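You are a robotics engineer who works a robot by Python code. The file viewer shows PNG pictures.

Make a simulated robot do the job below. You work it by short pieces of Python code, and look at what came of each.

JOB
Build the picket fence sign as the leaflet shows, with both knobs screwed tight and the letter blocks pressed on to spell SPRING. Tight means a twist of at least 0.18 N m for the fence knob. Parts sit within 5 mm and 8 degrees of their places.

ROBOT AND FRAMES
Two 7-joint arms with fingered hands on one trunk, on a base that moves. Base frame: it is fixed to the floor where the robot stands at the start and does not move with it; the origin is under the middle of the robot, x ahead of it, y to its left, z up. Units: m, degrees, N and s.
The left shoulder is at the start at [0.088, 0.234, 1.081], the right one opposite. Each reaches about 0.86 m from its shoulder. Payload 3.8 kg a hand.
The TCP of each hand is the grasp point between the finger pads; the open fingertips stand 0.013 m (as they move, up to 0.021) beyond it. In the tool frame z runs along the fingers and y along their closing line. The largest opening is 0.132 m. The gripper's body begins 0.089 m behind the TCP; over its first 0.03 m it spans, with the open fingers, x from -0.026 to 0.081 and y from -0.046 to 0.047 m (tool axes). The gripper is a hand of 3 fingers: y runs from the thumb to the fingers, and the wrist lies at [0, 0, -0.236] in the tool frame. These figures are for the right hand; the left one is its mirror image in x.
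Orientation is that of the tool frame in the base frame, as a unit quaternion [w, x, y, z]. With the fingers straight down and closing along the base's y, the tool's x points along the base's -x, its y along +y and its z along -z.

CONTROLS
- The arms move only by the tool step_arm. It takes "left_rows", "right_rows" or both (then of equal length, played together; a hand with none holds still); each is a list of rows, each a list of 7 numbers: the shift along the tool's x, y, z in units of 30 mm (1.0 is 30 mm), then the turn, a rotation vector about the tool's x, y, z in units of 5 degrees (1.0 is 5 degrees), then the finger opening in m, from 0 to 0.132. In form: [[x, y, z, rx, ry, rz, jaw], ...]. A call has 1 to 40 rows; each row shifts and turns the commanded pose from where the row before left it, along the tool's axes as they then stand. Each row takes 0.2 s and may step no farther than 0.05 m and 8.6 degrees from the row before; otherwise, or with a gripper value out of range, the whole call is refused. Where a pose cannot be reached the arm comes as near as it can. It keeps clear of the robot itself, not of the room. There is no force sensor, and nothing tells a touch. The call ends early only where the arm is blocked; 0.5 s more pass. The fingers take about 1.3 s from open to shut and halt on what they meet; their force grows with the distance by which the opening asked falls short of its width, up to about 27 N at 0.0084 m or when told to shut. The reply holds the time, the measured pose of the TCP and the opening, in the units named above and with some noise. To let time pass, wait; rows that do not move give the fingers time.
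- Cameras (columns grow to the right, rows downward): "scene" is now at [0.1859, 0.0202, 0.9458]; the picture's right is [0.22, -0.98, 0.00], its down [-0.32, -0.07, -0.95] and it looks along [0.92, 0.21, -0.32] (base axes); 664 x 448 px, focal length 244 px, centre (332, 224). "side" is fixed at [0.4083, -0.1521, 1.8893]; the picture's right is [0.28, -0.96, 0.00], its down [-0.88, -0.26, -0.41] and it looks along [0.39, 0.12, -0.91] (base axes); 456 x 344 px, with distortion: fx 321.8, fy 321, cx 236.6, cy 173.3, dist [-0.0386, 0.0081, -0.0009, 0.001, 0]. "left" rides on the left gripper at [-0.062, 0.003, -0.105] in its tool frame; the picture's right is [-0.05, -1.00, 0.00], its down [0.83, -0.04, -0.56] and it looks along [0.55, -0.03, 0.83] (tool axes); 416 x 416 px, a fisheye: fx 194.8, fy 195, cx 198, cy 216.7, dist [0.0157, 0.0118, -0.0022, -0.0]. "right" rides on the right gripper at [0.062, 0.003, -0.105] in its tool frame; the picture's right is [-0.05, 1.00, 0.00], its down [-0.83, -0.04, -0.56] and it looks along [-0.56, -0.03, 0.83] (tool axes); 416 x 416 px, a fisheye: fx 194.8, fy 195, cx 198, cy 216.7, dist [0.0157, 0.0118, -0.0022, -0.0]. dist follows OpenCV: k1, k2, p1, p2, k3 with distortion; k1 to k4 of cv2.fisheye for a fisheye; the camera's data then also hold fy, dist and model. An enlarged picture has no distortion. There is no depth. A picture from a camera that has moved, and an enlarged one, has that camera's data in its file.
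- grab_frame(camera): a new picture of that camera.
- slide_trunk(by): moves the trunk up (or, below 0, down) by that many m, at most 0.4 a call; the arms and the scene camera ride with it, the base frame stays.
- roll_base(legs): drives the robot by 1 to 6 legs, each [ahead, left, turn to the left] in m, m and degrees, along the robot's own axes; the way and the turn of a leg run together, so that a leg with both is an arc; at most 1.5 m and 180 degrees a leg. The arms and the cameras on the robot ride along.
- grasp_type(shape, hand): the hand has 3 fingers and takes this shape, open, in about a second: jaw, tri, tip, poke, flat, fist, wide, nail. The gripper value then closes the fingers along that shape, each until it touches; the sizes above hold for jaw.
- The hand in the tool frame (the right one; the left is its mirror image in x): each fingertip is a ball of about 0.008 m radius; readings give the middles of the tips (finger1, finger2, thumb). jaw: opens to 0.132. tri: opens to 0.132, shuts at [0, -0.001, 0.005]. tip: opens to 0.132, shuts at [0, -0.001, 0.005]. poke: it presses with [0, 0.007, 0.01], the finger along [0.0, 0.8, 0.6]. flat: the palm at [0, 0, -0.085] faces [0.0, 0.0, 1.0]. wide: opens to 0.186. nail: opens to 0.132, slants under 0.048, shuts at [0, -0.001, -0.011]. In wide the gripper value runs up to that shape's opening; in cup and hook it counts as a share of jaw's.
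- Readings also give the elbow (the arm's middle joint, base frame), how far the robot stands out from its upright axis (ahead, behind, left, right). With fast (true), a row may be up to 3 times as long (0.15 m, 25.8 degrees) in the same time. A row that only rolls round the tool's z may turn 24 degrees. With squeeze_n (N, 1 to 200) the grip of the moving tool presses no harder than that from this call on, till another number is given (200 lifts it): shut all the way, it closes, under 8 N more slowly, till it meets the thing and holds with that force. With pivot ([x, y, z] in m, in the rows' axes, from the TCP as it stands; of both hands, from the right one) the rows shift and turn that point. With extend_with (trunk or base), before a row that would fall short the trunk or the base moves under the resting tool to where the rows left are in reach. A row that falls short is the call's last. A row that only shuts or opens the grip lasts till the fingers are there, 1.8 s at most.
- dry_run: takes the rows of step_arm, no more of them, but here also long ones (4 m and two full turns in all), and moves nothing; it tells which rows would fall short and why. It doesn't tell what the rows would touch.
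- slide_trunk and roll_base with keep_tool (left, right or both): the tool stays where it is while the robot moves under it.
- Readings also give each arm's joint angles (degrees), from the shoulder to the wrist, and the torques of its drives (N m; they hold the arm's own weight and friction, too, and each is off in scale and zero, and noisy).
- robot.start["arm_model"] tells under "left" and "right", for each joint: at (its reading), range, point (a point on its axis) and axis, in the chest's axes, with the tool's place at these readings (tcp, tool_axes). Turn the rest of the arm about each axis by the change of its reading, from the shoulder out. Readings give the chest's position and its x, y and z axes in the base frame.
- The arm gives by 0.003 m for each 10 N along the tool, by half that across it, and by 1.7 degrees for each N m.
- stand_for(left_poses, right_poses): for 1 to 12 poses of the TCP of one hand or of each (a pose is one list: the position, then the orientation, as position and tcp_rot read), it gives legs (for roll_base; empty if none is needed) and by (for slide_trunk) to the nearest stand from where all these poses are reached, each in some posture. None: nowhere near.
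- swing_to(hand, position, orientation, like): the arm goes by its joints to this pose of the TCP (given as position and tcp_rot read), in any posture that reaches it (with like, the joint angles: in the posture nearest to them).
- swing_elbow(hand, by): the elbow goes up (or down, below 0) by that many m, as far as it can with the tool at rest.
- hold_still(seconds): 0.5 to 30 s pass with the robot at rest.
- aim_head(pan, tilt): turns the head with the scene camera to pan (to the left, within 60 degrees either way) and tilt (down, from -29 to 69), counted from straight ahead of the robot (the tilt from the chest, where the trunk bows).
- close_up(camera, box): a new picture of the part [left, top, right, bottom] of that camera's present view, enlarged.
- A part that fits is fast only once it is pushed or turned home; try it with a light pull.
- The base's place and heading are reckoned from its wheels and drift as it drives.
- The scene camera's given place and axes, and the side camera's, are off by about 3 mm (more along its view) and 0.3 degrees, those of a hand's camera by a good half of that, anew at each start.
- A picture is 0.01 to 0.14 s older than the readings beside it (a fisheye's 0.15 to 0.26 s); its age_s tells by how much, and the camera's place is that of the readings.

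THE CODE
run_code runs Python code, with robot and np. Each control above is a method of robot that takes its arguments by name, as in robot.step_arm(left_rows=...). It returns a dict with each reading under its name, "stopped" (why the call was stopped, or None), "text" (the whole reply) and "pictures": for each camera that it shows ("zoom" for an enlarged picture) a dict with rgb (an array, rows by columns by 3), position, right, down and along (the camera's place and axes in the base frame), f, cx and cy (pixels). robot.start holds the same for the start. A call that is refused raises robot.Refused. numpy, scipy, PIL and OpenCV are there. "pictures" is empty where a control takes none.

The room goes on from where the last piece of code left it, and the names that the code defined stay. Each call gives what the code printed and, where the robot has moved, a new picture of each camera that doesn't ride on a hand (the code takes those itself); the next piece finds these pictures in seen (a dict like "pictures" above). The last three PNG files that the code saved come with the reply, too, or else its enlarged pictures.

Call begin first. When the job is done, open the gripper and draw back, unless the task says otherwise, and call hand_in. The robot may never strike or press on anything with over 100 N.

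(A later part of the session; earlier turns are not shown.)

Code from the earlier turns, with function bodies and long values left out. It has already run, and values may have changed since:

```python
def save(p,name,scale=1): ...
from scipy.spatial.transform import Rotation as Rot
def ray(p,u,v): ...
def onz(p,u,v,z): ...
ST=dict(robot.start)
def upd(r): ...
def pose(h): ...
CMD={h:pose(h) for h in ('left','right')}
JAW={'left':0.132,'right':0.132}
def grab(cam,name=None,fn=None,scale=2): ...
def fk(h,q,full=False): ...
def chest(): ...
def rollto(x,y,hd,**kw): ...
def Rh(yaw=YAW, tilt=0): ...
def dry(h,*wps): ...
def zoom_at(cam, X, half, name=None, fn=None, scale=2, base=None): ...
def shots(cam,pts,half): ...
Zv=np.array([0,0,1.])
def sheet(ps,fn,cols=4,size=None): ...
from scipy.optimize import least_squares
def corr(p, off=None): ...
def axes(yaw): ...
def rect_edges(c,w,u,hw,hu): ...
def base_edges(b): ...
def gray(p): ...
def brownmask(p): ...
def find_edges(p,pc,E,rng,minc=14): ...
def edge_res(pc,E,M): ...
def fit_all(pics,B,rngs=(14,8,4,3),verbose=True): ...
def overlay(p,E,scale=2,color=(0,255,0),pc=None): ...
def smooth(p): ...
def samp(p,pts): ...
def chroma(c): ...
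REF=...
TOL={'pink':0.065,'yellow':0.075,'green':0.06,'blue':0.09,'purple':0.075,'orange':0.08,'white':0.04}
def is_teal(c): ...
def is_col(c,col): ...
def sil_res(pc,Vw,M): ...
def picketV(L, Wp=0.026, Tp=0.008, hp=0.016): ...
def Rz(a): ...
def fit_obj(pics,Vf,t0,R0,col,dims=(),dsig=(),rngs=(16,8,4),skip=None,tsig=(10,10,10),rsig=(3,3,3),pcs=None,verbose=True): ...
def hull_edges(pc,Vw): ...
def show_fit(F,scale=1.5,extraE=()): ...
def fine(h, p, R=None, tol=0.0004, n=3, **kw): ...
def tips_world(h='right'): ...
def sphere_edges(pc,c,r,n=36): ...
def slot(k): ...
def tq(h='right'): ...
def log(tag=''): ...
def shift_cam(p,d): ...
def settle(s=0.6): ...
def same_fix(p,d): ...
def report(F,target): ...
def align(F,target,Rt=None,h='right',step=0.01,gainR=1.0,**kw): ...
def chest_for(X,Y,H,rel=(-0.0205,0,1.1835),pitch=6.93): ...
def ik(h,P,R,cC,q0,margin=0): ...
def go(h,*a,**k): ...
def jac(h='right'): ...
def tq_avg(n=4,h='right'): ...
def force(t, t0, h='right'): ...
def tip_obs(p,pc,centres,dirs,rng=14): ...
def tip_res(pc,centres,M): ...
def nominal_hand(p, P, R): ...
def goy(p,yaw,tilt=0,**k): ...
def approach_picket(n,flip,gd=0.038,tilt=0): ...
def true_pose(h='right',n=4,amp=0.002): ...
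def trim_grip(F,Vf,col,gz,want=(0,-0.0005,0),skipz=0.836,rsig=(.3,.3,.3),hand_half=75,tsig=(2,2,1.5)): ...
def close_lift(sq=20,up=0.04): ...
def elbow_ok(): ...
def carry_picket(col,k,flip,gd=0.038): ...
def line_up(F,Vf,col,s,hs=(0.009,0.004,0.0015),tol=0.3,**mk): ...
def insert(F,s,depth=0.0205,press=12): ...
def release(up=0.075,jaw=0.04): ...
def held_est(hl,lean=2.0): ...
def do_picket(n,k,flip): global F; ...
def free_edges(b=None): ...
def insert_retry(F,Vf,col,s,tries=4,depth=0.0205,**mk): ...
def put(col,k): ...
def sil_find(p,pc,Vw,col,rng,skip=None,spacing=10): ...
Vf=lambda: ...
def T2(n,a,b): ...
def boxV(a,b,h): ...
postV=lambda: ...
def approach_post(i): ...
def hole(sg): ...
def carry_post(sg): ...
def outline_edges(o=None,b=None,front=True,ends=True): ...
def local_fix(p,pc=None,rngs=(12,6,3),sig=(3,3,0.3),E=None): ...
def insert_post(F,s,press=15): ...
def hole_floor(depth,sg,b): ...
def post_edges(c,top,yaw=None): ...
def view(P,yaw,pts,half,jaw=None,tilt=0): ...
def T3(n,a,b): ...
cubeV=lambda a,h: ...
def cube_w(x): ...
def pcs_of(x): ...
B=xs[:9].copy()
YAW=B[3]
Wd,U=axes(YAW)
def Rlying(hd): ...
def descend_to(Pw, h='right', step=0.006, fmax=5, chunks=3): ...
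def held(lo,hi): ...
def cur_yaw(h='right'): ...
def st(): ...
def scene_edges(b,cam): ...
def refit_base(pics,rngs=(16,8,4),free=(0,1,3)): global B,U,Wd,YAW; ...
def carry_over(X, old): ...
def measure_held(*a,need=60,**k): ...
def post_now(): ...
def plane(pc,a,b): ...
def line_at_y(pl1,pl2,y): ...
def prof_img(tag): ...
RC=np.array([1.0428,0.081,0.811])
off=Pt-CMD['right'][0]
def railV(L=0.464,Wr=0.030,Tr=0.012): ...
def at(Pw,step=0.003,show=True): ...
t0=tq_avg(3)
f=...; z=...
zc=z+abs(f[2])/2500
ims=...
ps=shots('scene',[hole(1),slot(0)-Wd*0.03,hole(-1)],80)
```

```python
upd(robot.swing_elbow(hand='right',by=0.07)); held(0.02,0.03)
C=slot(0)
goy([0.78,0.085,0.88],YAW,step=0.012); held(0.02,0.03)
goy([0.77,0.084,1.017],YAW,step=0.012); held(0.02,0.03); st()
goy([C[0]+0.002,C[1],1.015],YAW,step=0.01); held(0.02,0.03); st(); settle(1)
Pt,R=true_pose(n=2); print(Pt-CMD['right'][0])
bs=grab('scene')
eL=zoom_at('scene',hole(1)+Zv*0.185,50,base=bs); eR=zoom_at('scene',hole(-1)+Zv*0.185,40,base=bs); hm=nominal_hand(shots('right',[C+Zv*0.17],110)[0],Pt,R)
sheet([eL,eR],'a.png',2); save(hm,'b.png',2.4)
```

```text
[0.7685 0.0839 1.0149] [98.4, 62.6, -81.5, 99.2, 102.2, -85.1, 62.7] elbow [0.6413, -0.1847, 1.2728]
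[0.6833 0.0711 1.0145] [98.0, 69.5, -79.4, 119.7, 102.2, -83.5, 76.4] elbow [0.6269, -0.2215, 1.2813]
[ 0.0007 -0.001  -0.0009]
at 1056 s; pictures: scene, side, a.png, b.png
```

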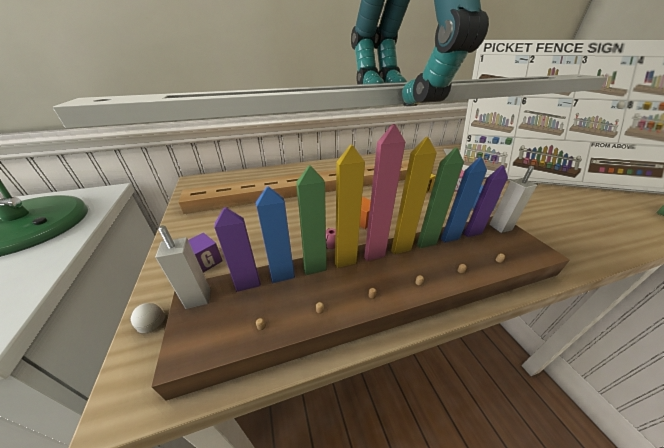

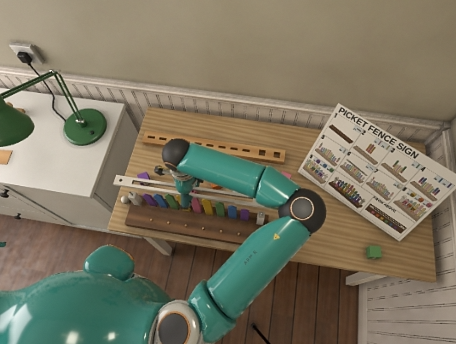

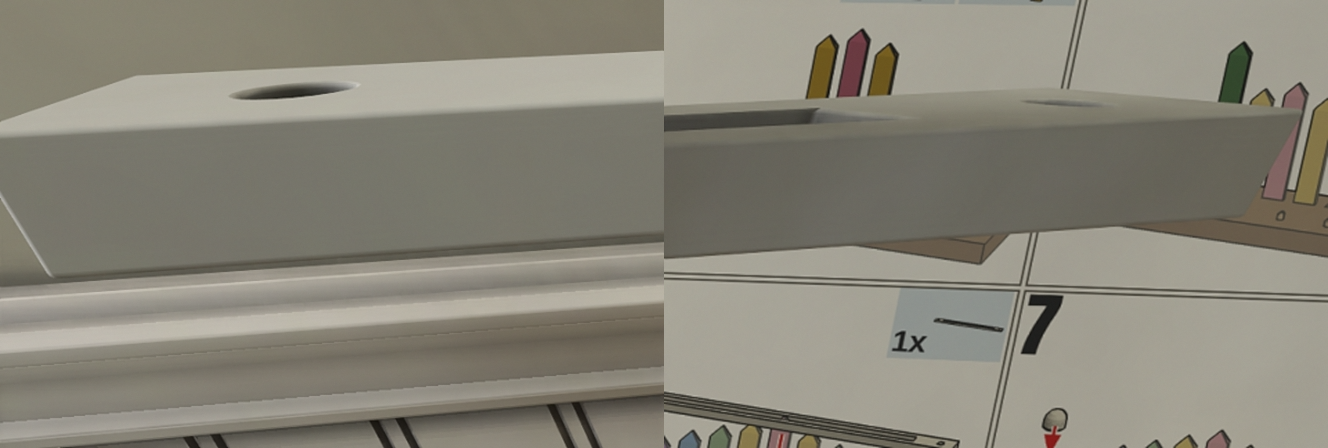

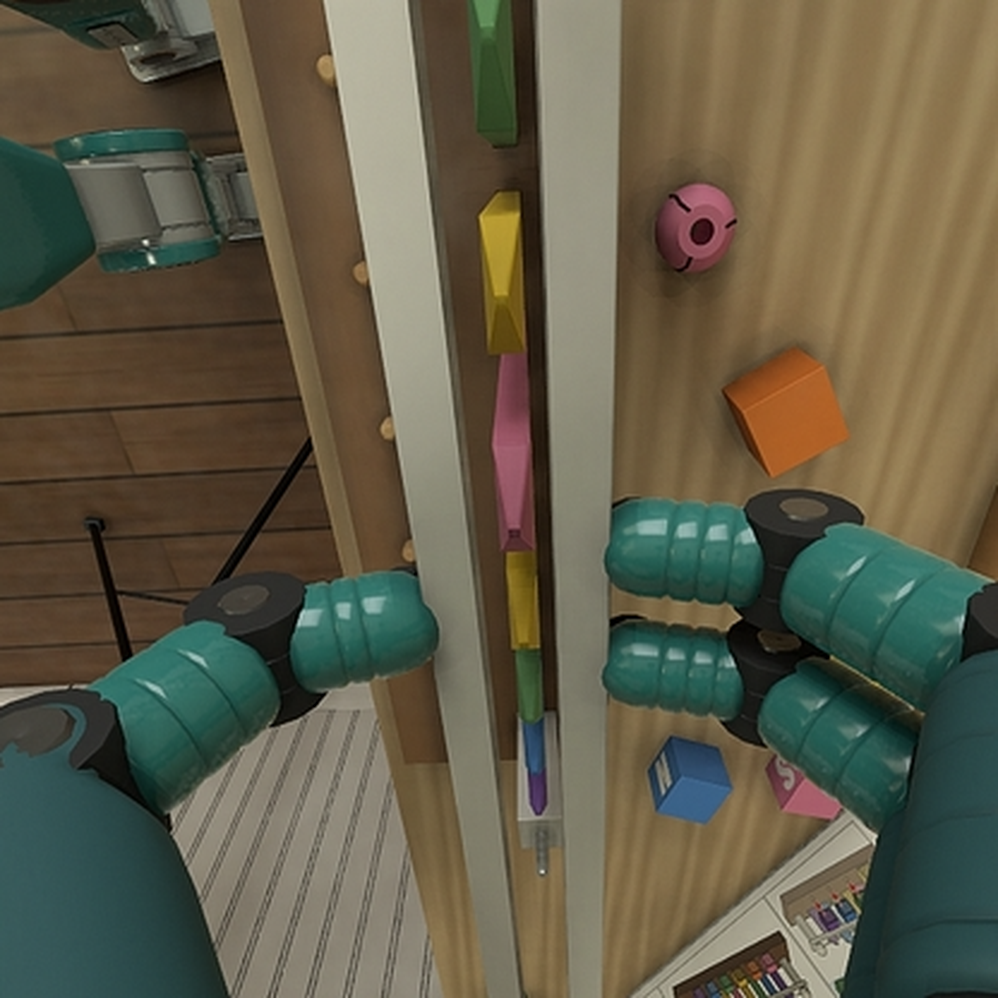

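```python
def rail_fit(ptsobs,lineobs,x0,dsig=(2,0.5,1,0.5)):
    # x: shift mm, turn deg, L, W, T, slot width; local origin: middle of the underside
    def model(x):
        R=Rot.from_rotvec(np.radians(x[3:6])).as_matrix()@Rz(YAW); return lambda l:x[:3]/1000+R@np.array(l)/1000
    def loc(code,x):
        L,W,T,S=x[6:10]; sw,su,top=code
        w={'f':-W/2,'b':W/2,'c':0,'sf':-S/2,'sb':S/2}[sw]; u={'L':L/2,'R':-L/2,'hL':B[7],'hR':-B[7]}[su]; return [w,u,T*top]
    def f(x):
        m=model(x); r=[]
        for pc,uv,code in ptsobs:
            o,d=ray(pc,*uv); X=m(loc(code,x))-o; e=(X-d*(X@d))*1000; r+=list(e)
        for pc,uv,(sw,top) in lineobs:
            o,d=ray(pc,*uv); A=m(loc((sw,'L',top),x)); Bb=m(loc((sw,'R',top),x)); n=np.cross(d,Bb-A); n/=np.linalg.norm(n); r.append((A-o)@n*1000)
        return np.r_[r,(x[6:]-x0[6:])/np.array(dsig)*0.2]
    s=least_squares(f,x0,loss='soft_l1',f_scale=0.3); x=s.x; m=model(x)
    print('rail',x.round(2),'rms',np.sqrt(np.mean(s.fun**2)).round(2))
    for sg,n in((1,'L'),(-1,'R')):
        e=(m([0,sg*B[7],0])-hole(sg))*1000; print(' hole',n,'(w,u,z over base)',np.round([e@Wd,e@U,e[2]],2))
    return x
cL,cR=corr(eL),corr(eR); ch,dd,n,md=local_fix(hm,sig=(1,1,1)); print(dd,n,md)
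pts=[(cL,(51,276),('f','L',0)),(cL,(136,76),('b','L',1)),(cL,(296,91),('c','hL',1)),(cR,(637,110),('f','R',1)),(cR,(581,215),('f','R',0)),(cR,(446,88),('b','R',1)),(cR,(404,103),('c','hR',1))]
k=2.4
lines=[(cL,(0,138),('f',1)),(cL,(664,100),('f',1)),(cL,(664,233),('f',0)),(cL,(664,51),('b',1)),(cR,(0,258),('f',0))]
hl=[((324,0),'f'),((484,997),'f'),((621,0),'b'),((603,997),'b'),((409,0),'sf'),((518,997),'sf'),((537,0),'sb'),((569,997),'sb')]
lines+=[(ch,(a/k,b/k),(c,1)) for (a,b),c in hl]
XR=rail_fit(pts,lines,np.r_[C[0]*1000,C[1]*1000,1017,0,0,0,463,29.7,12,12.6])
print(((XR[:3]/1000-Pt)*1000)@Rz(YAW))
```

```text
[ 0.1954  0.0161 -0.0724] 32 0.05860930943265527
rail [ 683.36   70.04 1019.49   -0.25   -0.43    0.02  459.75   29.31   11.33   12.75] rms 0.99
 hole L (w,u,z over base) [  1.18  -2.66 183.27]
 hole R (w,u,z over base) [  1.32  -2.65 185.55]
[-1.2637 -1.335   5.3566]
at 1056 s; pictures: none, as the robot has not moved
```

```python
P,R=CMD['right']; dR=Rot.from_rotvec(Wd*np.radians(0.3)).as_matrix()
go('right',P-Wd*0.0012+U*0.0026-Zv*0.008,dR@R,quiet=True,step=0.004,extra=2); t0=tq_avg(3); zb=1.0195-0.008
for i in range(7):
    dz=0.0105
    go('right',CMD['right'][0]-Zv*dz,quiet=True,step=0.003,extra=1); zb-=dz; f=force(tq_avg(2),t0); print(round(zb,4),f,ST['right_gripper_width'])
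    if f[2]<-3: break
    held(0.02,0.03)
settle(1); Pt,R=pose('right')
bs=grab('scene')
eL=zoom_at('scene',hole(1)+Zv*0.10,55,base=bs); eR=zoom_at('scene',hole(-1)+Zv*0.10,42,base=bs); hm=nominal_hand(shots('right',[C+Zv*0.11],110)[0],Pt,R)
save(eL,'a.png',2); save(eR,'b.png',2); save(hm,'c.png',2.4)
```

```text
1.001 [-0.  -0.1 -0. ] 0.0241
0.9905 [0.  0.1 0.1] 0.0241
0.98 [-0.2  0.2  0.1] 0.0241
0.9695 [-0.1 -0.   1.2] 0.0241
0.959 [-0.2  0.   0.4] 0.0241
0.9485 [-0.3 -0.   0.2] 0.0241
0.938 [-0.4 -0.1  1. ] 0.0241
at 1072 s; pictures: scene, side, a.png, b.png, c.png
```

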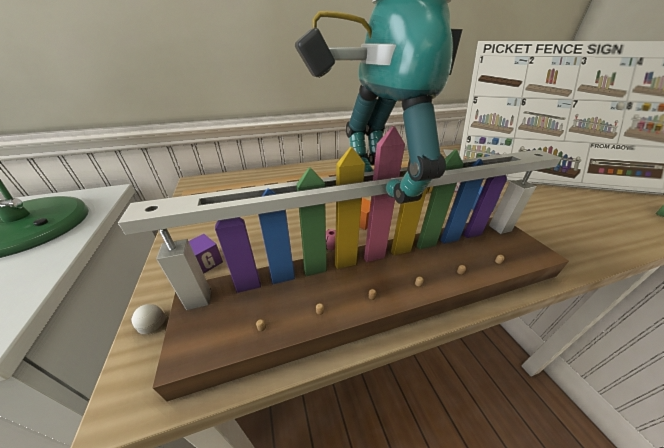

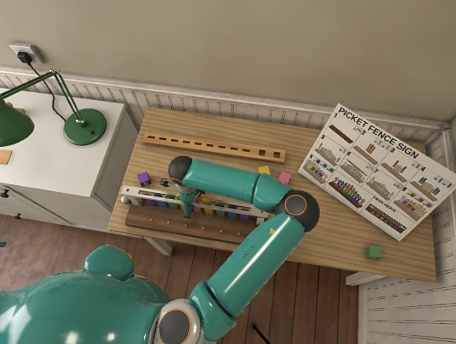

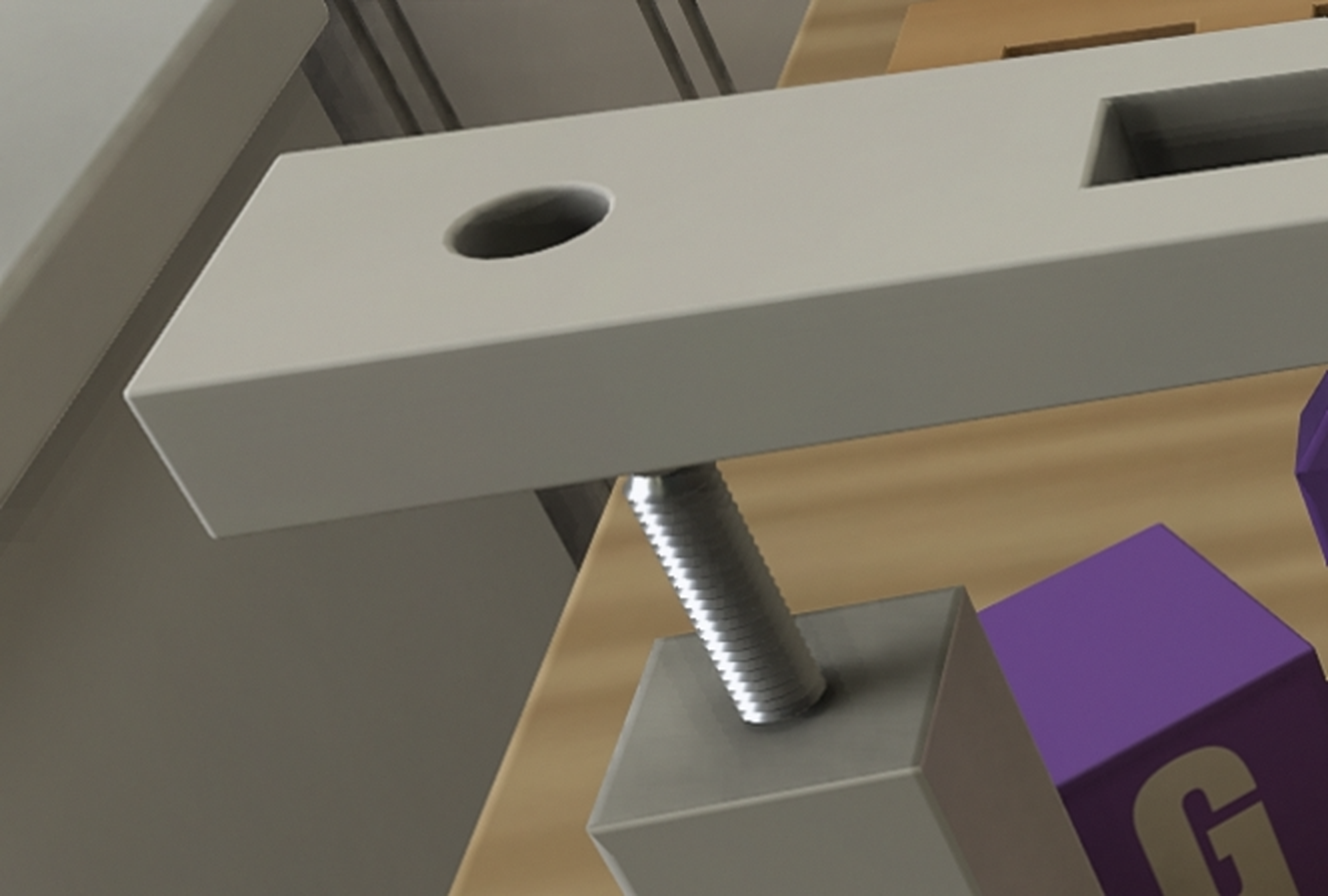

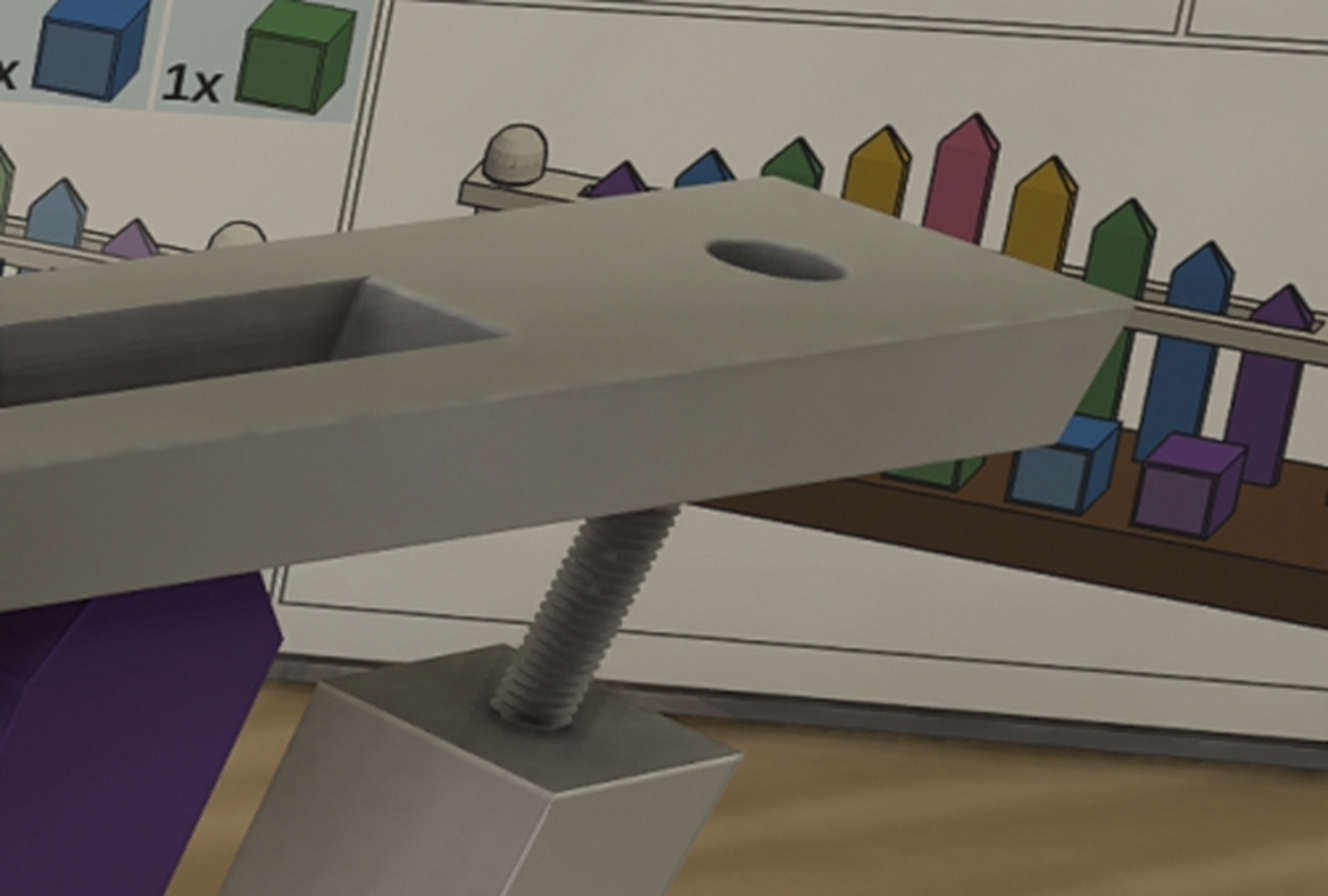

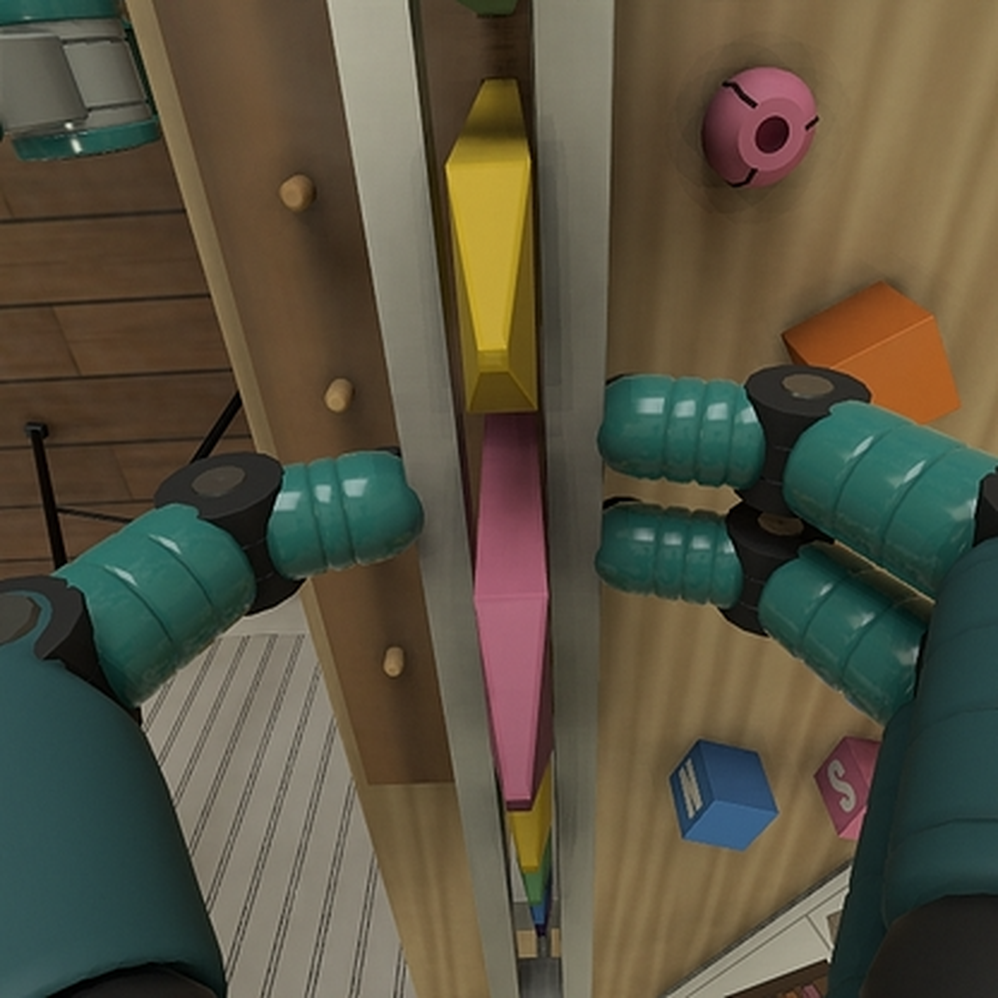

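```python
cL,cR=corr(eL),corr(eR); ch,dd,n,md=local_fix(hm,sig=(1,1,1)); print(dd,n,md)
h2=lambda a:(a[0]/2,a[1]/2)
pts=[(cL,h2((214,539)),('f','L',0)),(cL,h2((280,155)),('b','L',1)),(cL,h2((123,395)),('f','L',1)),(cL,h2((528,221)),('c','hL',1)),(cR,h2((1138,298)),('f','R',1)),(cR,h2((1059,443)),('f','R',0)),(cR,h2((772,177)),('b','R',1)),(cR,h2((777,260)),('c','hR',1))]
lines=[(cL,h2((1328,365)),('f',0)),(cL,h2((1328,17)),('b',1)),(cR,h2((0,611)),('f',0)),(cR,h2((0,281)),('b',1))]
hl=[((328,0),'f'),((486,997),'f'),((614,0),'b'),((596,997),'b'),((409,0),'sf'),((519,997),'sf'),((532,0),'sb'),((562,997),'sb')]
lines+=[(ch,(a/k,b/k),(c,1)) for (a,b),c in hl]
XR=rail_fit(pts,lines,np.r_[C[0]*1000,C[1]*1000,938,0,0,0,461,29.5,11.5,12.6])
for n,pc,uv,sg in(('L',cL,(786,700),1),('R',cR,(532,712),-1)):
    e=(onz(pc,uv[0]/2,uv[1]/2,B[2]/1000+0.075)-hole(sg))*1000; print('stud foot',n,round(e@Wd,2),round(e@U,2))
```

```text
[-4.9371 -0.0373 -9.0542] 35 0.10060869542381008
rail [677.02  74.5  942.09   0.39   0.35  -0.04 451.86  28.38  11.25  11.16] rms 0.82
 hole L (w,u,z over base) [ -4.3    2.61 108.6 ]
 hole R (w,u,z over base) [ -4.57   2.62 105.41]
stud foot L -0.49 -0.53
stud foot R 0.1 0.67
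at 1072 s; pictures: none, as the robot has not moved
```

```python
ch=corr(hm)
lines=lines[:4]+[(ch,(a/k,b/k),(c,1)) for (a,b),c in hl]
XR=rail_fit(pts,lines,np.r_[C[0]*1000,C[1]*1000,938,0,0,0,461,29.5,11.5,12.6])
XR2=rail_fit(pts,lines[:4],np.r_[C[0]*1000,C[1]*1000,938,0,0,0,461,29.5,11.5,12.6],dsig=(2,.3,.5,.3))
print(Pt)
```

```text
rail [681.45  73.12 939.63   0.26   0.84  -0.14 460.5   29.68  11.59  12.54] rms 0.25
 hole L (w,u,z over base) [  0.28   0.65 105.9 ]
 hole R (w,u,z over base) [ -0.75   0.66 103.2 ]
rail [681.14  72.5  939.84   0.36   0.87   0.05 460.57  29.52  11.58  12.6 ] rms 0.07
 hole L (w,u,z over base) [ -0.8    0.07 106.5 ]
 hole R (w,u,z over base) [ -0.43   0.09 103.01]
[0.6828 0.0763 0.9341]
at 1072 s; pictures: none, as the robot has not moved
```

```python
P,R=CMD['right']; dR=Rot.from_rotvec(-Wd*np.radians(0.3)).as_matrix()
go('right',P+Wd*0.0005-U*0.0003-Zv*0.004,dR@R,quiet=True,step=0.002,extra=2); t0=tq_avg(4); hb=104.7-4
for dz in (4,3,3,3,3,2,2,2,2,2):
    go('right',CMD['right'][0]-Zv*dz/1000,quiet=True,step=0.002,extra=2); hb-=dz; f=force(tq_avg(3),t0); print(round(hb,1),f,ST['right_gripper_width'],tq()[4:])
    if f[2]<-2.2: break
settle(); bs=grab('scene')
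sheet([zoom_at('scene',hole(1)+Zv*0.09,60,base=bs),zoom_at('scene',hole(-1)+Zv*0.09,45,base=bs),zoom_at('scene',C+Zv*0.15,80,base=bs)],'a.png',2)
```

```text
96.7 [ 0.  -0.2 -0.1] 0.0241 [-0.07 -0.02  0.03]
93.7 [ 0.  -0.2 -0.3] 0.0241 [-0.07  0.    0.1 ]
90.7 [-0.  -0.2 -0.6] 0.0241 [-0.03 -0.01  0.07]
87.7 [ 0.  -0.4  0.1] 0.0241 [-0.03 -0.06  0.05]
84.7 [-0.1 -0.3  0.1] 0.0241 [-0.02 -0.03  0.11]
82.7 [-0.  -0.2  0.3] 0.0241 [0.  0.  0.1]
80.7 [-0.1 -0.1 -0.8] 0.0241 [-0.06 -0.02  0.14]
78.7 [-0.1 -0.4 -1.6] 0.0241 [-0.03 -0.02  0.12]
76.7 [-0.  -0.2 -2.6] 0.0241 [-0.05 -0.03  0.01]
at 1090 s; pictures: scene, side, a.png
```

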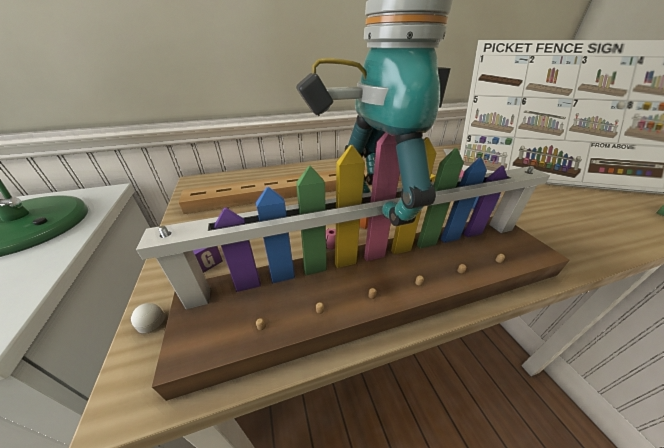

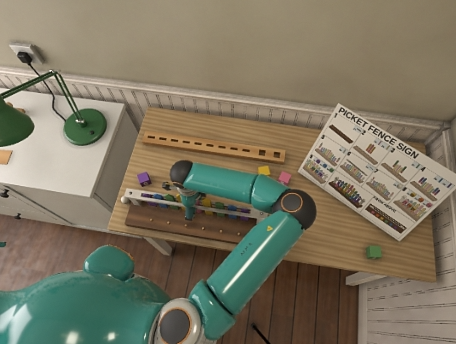

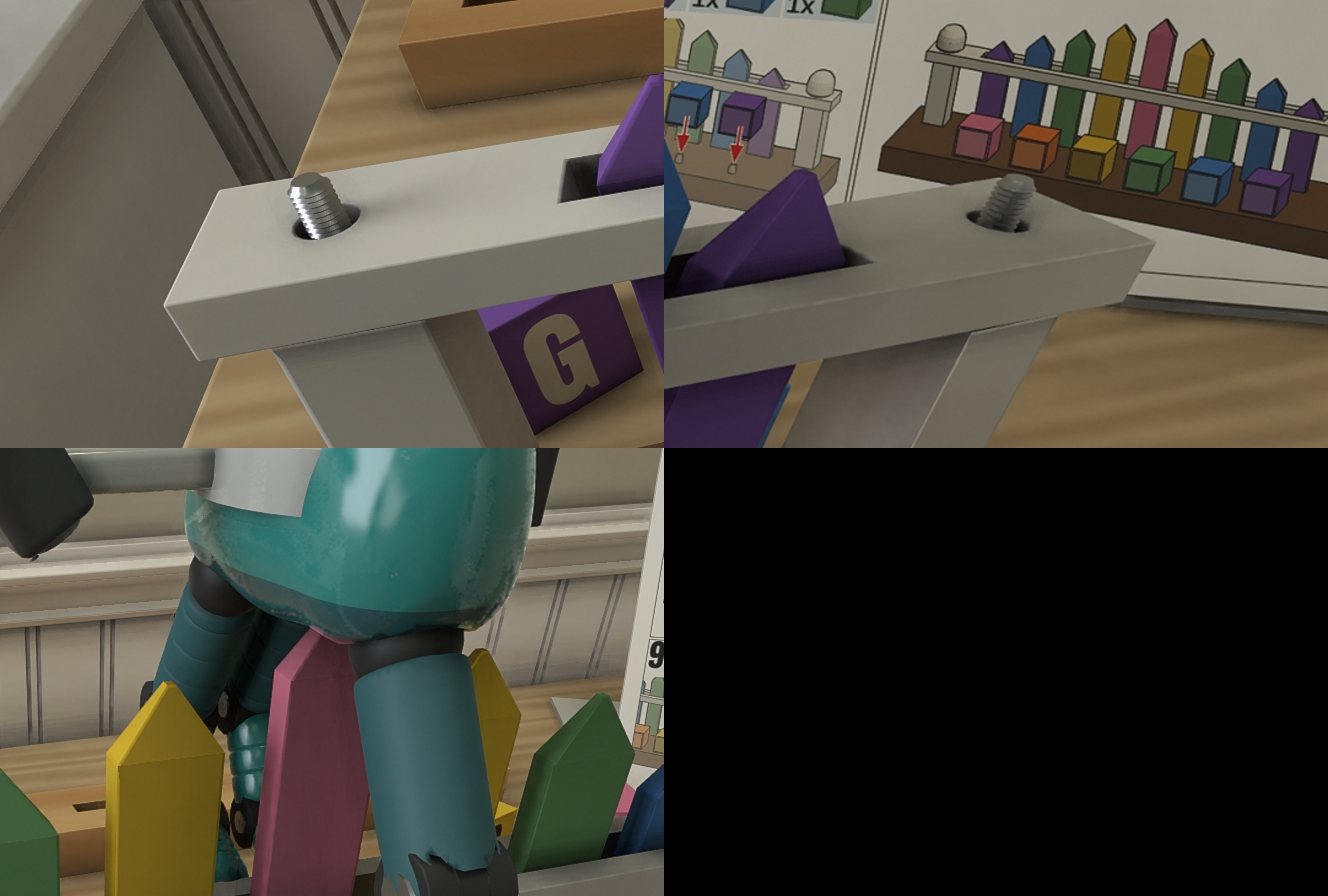

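```python
go('right',CMD['right'][0]+Zv*0.001,quiet=True,extra=1)
go('right',jaw=0.046,extra=3,quiet=True)
go('right',CMD['right'][0]+Zv*0.12,quiet=True,step=0.015)
upd(robot.grasp_type(shape='jaw',hand='right')); JAW['right']=0.132
go('right',jaw=0.06,quiet=True); settle(); bs=grab('scene')
KL=carry_over(np.array([0.655,0.335,0.815]),np.array([682.7,72.3,834.5,7.4]))
sheet([zoom_at('scene',hole(1)+Zv*0.09,60,base=bs),zoom_at('scene',hole(-1)+Zv*0.09,45,base=bs)],'a.png',2)
kp=zoom_at('scene',KL,45,base=bs); save(kp,'b.png',2)
```

```text
at 1098 s; pictures: scene, side, a.png, b.png
```

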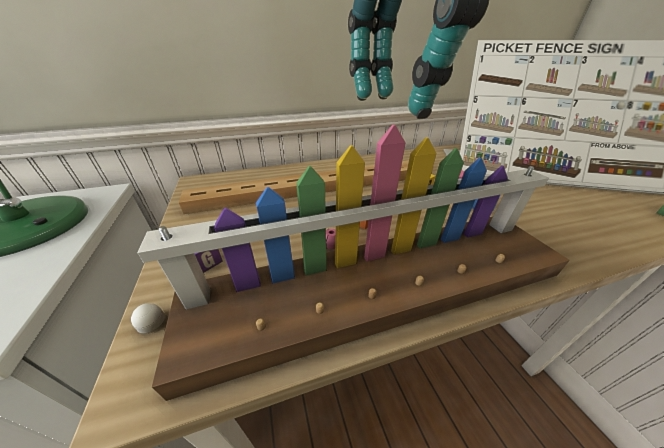

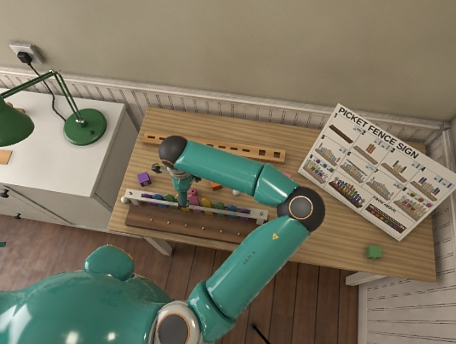

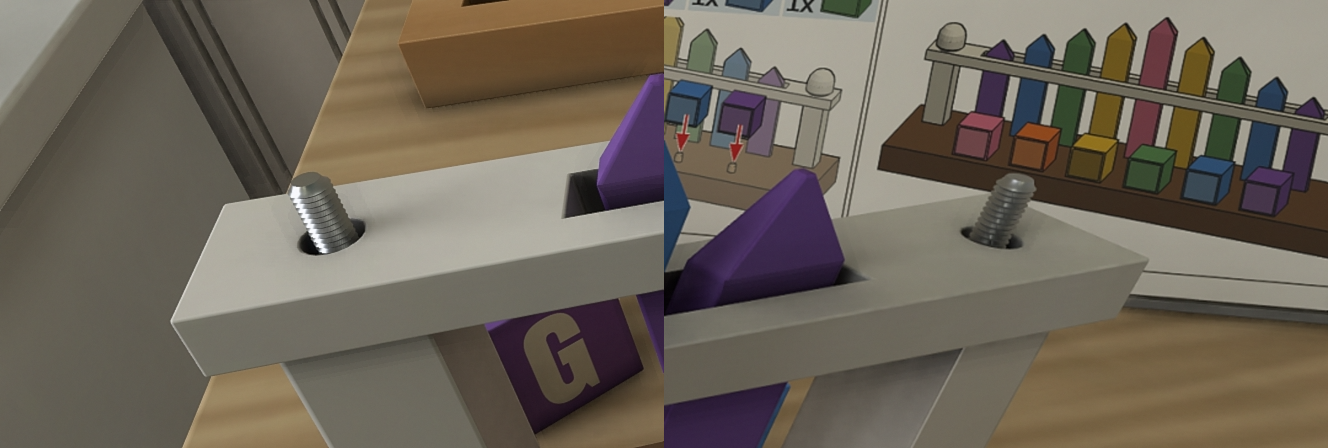

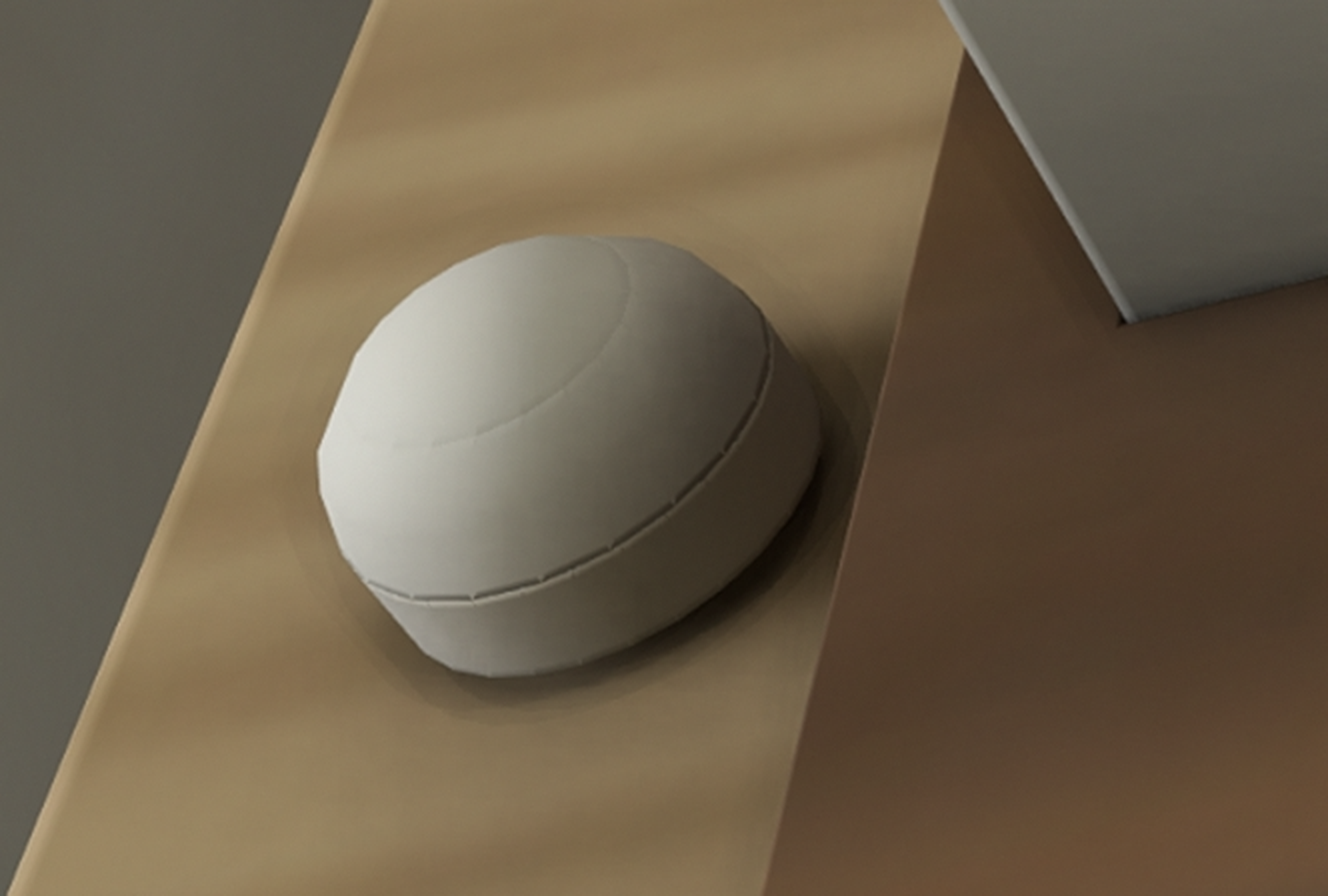

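```python
def knobV(r=0.014,h=0.012,hd=0.013,n=24):
    a=np.linspace(0,2*np.pi,n,endpoint=False); V=[]
    for rr,z in [(r,0),(r,h)]+[(r*np.cos(t),h+hd*np.sin(t)) for t in np.radians([18,36,54,72])]:
        V+=[[rr*np.cos(t),rr*np.sin(t),z] for t in a]
    return np.array(V+[[0,0,h+hd]])
def ring(c,r,n=48,R=np.eye(3)):
    P=[c+R@np.array([r*np.cos(t),r*np.sin(t),0]) for t in np.linspace(0,2*np.pi,n+1)]; return list(zip(P[:-1],P[1:]))
REF['white']=(150,146,130); TOL['white']=0.055
K0=onz(corr(kp),570/2,455/2,0.8155); K0[2]=0.804; print(K0,((K0-slot(0))@U,(K0-slot(0))@Wd))
goy([0.66,0.3,1.03],YAW,jaw=0.06)
KV1=view(K0+Zv*0.13+U*0.01,YAW,[K0+Zv*0.01],30); st()
kp=shots('scene',[K0+Zv*0.012],45)[0]
F=fit_obj(KV1+[kp],knobV,K0,np.eye(3),'white',dims=(14,12,13),dsig=(2,3,3),rngs=(30,16,8,4),tsig=(5,5,3),rsig=(.01,.01,.01))
print(F['t'],(F['t']-slot(0))@U); sheet(show_fit(F,1.4),'a.png',2)
```

```text
[0.6516 0.3398 0.804 ] (np.float64(0.2689158389690926), np.float64(0.005924717323328964))
[0.6506 0.3475 0.9337] [102.7, 18.3, -86.1, 80.6, 98.0, -78.1, 87.9] elbow [0.6514, 0.0545, 1.2271]
fit d [ 0.74  2.45  2.47 -0.    0.    0.   14.49 -7.33 33.97] n/med [(90, 0.13), (28, 0.1)]
[0.6524 0.3422 0.8065] 0.2712457926247214
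at 1103 s; pictures: scene, side, a.png
```

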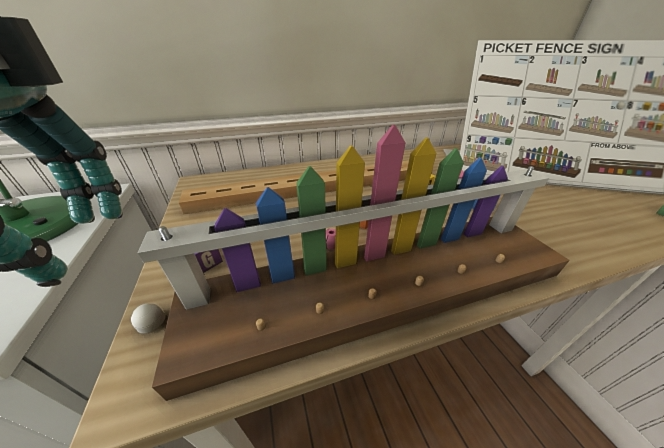

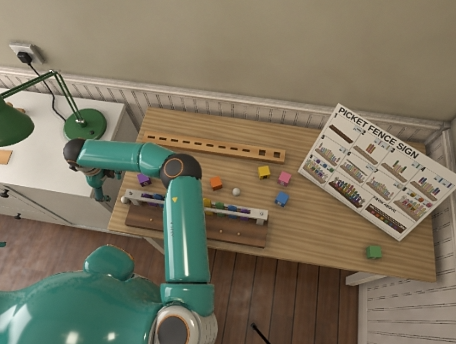

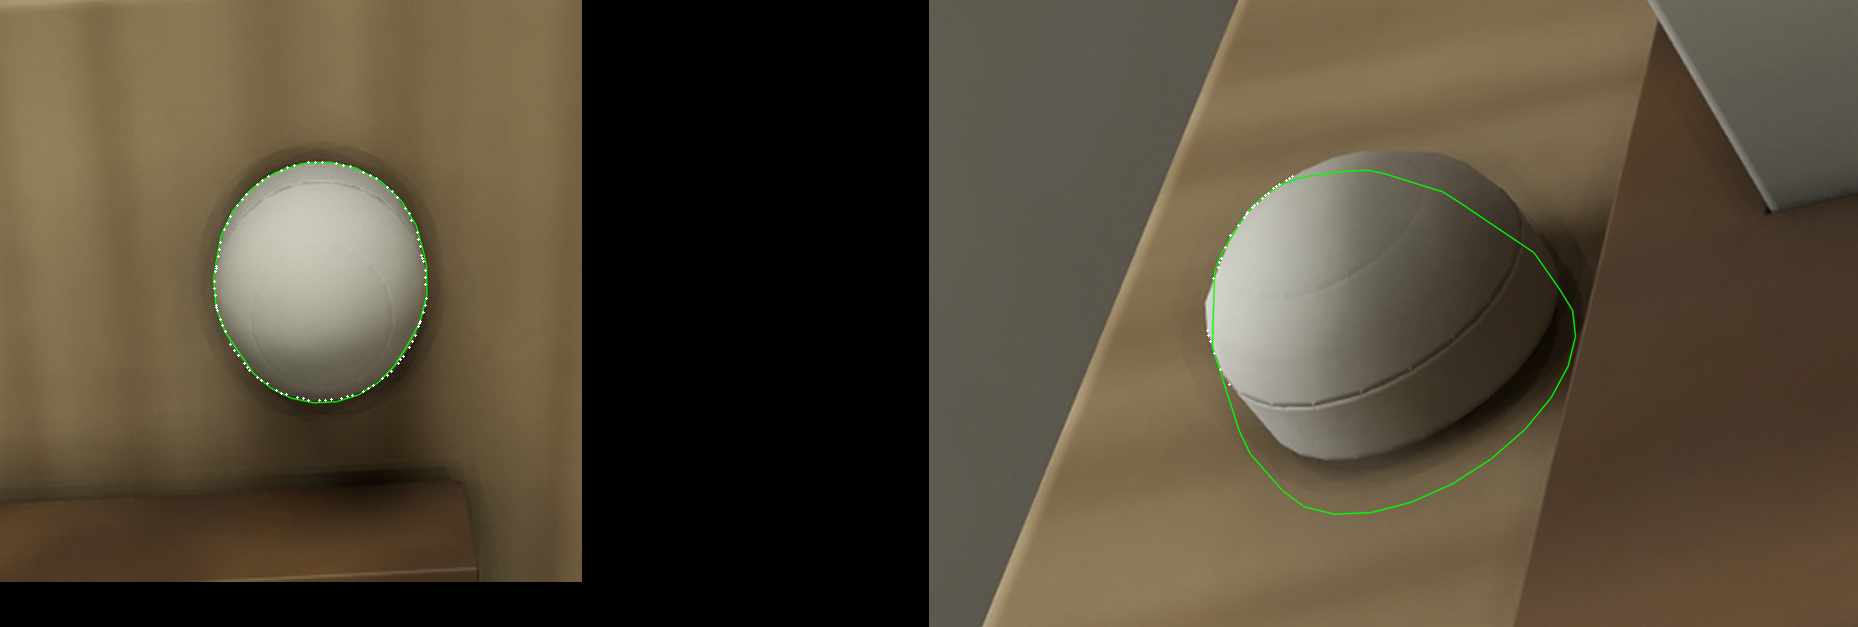

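```python
import inspect
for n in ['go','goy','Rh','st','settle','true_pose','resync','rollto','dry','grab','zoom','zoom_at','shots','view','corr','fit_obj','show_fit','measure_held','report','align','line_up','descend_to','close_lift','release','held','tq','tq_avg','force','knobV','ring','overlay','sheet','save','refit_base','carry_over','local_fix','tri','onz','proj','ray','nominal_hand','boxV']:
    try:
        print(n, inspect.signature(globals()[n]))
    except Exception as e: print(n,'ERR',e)
print(st())
print(B,YAW,Wd,U)
```

```text
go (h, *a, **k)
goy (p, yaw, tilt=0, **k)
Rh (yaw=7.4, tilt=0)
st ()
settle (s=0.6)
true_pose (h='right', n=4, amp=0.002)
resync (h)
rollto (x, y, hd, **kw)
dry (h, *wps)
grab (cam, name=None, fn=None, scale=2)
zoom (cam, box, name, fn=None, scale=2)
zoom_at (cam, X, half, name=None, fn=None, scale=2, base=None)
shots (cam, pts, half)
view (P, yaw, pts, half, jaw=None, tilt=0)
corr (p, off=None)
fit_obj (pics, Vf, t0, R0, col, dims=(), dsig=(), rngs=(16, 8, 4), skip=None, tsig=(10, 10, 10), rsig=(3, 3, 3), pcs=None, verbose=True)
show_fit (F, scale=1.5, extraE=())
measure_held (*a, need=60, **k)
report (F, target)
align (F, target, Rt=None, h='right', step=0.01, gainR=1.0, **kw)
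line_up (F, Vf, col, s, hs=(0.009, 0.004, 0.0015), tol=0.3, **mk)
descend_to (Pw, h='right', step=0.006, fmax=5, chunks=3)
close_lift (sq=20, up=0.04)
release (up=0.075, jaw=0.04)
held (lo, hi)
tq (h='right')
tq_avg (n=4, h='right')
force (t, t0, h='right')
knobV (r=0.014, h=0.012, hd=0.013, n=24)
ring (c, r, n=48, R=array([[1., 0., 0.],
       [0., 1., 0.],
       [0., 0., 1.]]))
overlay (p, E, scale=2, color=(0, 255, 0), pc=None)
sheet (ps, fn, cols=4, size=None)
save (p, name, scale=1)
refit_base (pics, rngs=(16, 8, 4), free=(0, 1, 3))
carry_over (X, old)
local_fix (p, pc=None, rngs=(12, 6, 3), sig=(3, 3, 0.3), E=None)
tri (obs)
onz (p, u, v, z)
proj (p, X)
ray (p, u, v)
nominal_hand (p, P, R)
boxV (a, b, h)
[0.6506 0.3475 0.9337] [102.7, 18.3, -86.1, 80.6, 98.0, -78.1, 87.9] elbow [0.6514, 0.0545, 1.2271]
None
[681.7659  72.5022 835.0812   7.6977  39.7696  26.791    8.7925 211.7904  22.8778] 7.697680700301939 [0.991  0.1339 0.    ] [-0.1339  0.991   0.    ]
at 1103 s; pictures: none, as the robot has not moved
```

```python
p=grab('right',fn='a.png')
```

```text
at 1103 s; pictures: a.png
```

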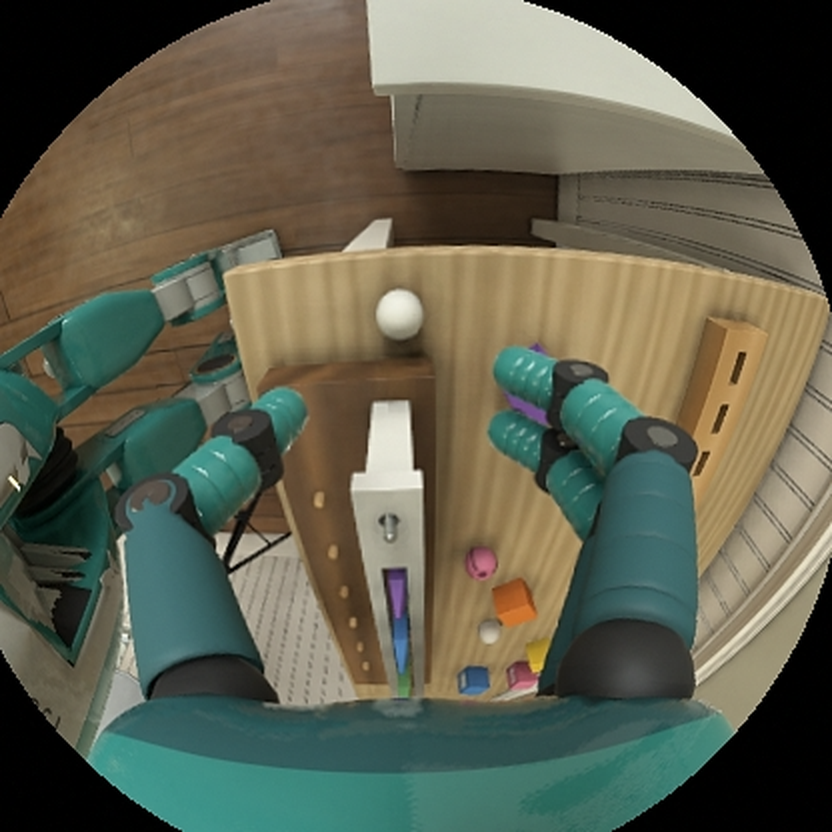

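```python
K0=np.array([0.652,0.341,0.802])
pk=[]
pk+=view([0.651,0.347,0.934],YAW,[K0+Zv*0.012],30)
pk+=view([0.651,0.39,0.88],YAW,[K0+Zv*0.012],36)
print(st())
pk+=view([0.651,0.375,0.93],YAW+45,[K0+Zv*0.012],36)
pk+=view([0.651,0.375,0.93],YAW-45,[K0+Zv*0.012],36)
goy([0.651,0.347,0.934],YAW)
sheet(pk,'a.png',2)
```

```text
[0.6505 0.3886 0.8802] [98.8, 7.6, -87.8, 66.4, 95.0, -75.9, 83.8] elbow [0.6275, 0.0993, 1.1883]
None
at 1118 s; pictures: scene, side, a.png
```

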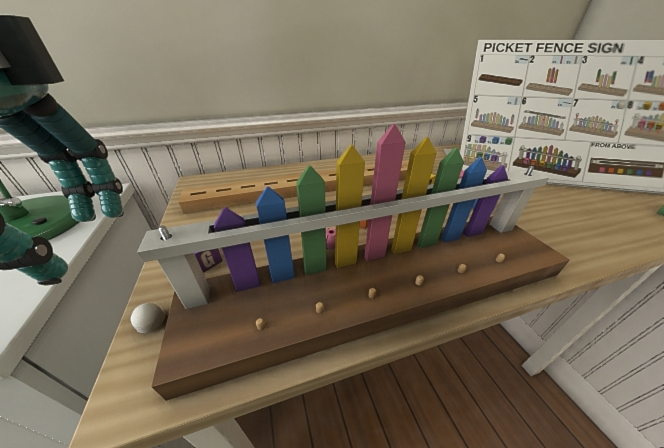

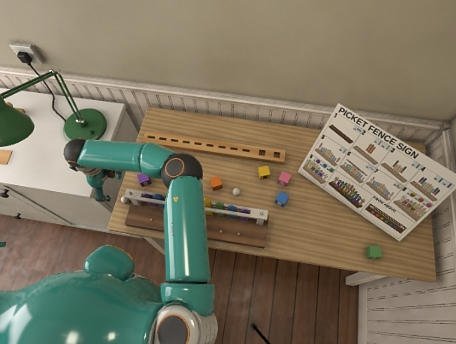

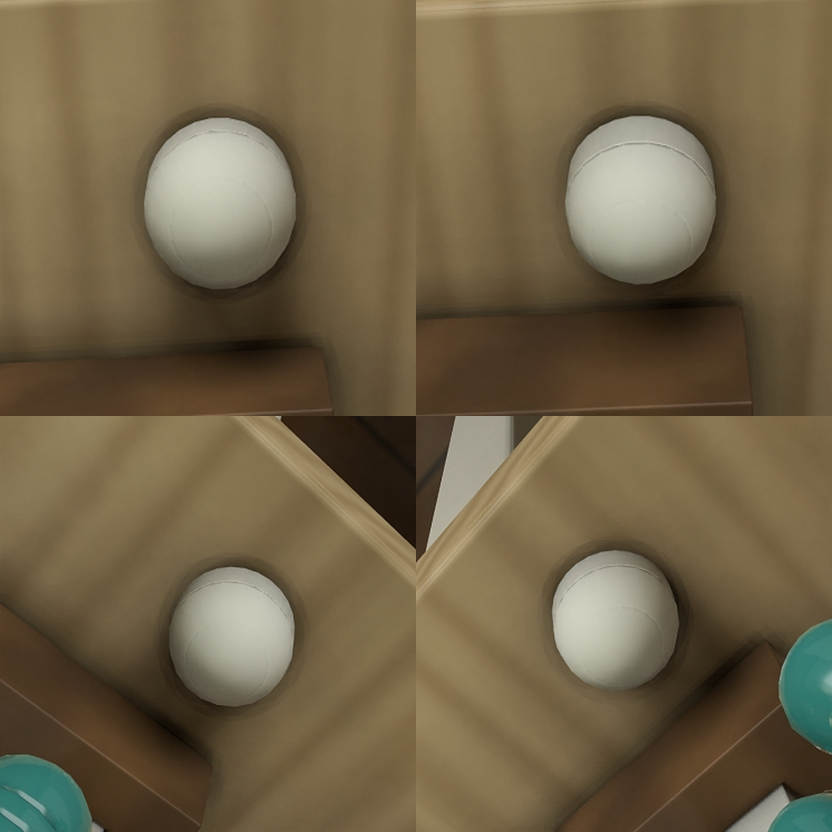

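```python
Fk=fit_obj(pk,knobV,K0,np.eye(3),'white',dims=(14,12,13),dsig=(2,3,3),rngs=(30,16,8,4),tsig=(10,10,3),rsig=(.01,.01,.01))
print(Fk['t'],Fk['dims'])
sheet(show_fit(Fk,1.0),'a.png',2)
```

```text
fit d [-0.15  1.56  3.38  0.    0.    0.   14.08  6.85 19.16] n/med [(84, 0.11), (90, 0.16), (84, 0.15), (82, 0.33)]
[0.6519 0.3426 0.8054] [14.0795  6.8456 19.1626]
at 1118 s; pictures: a.png
```

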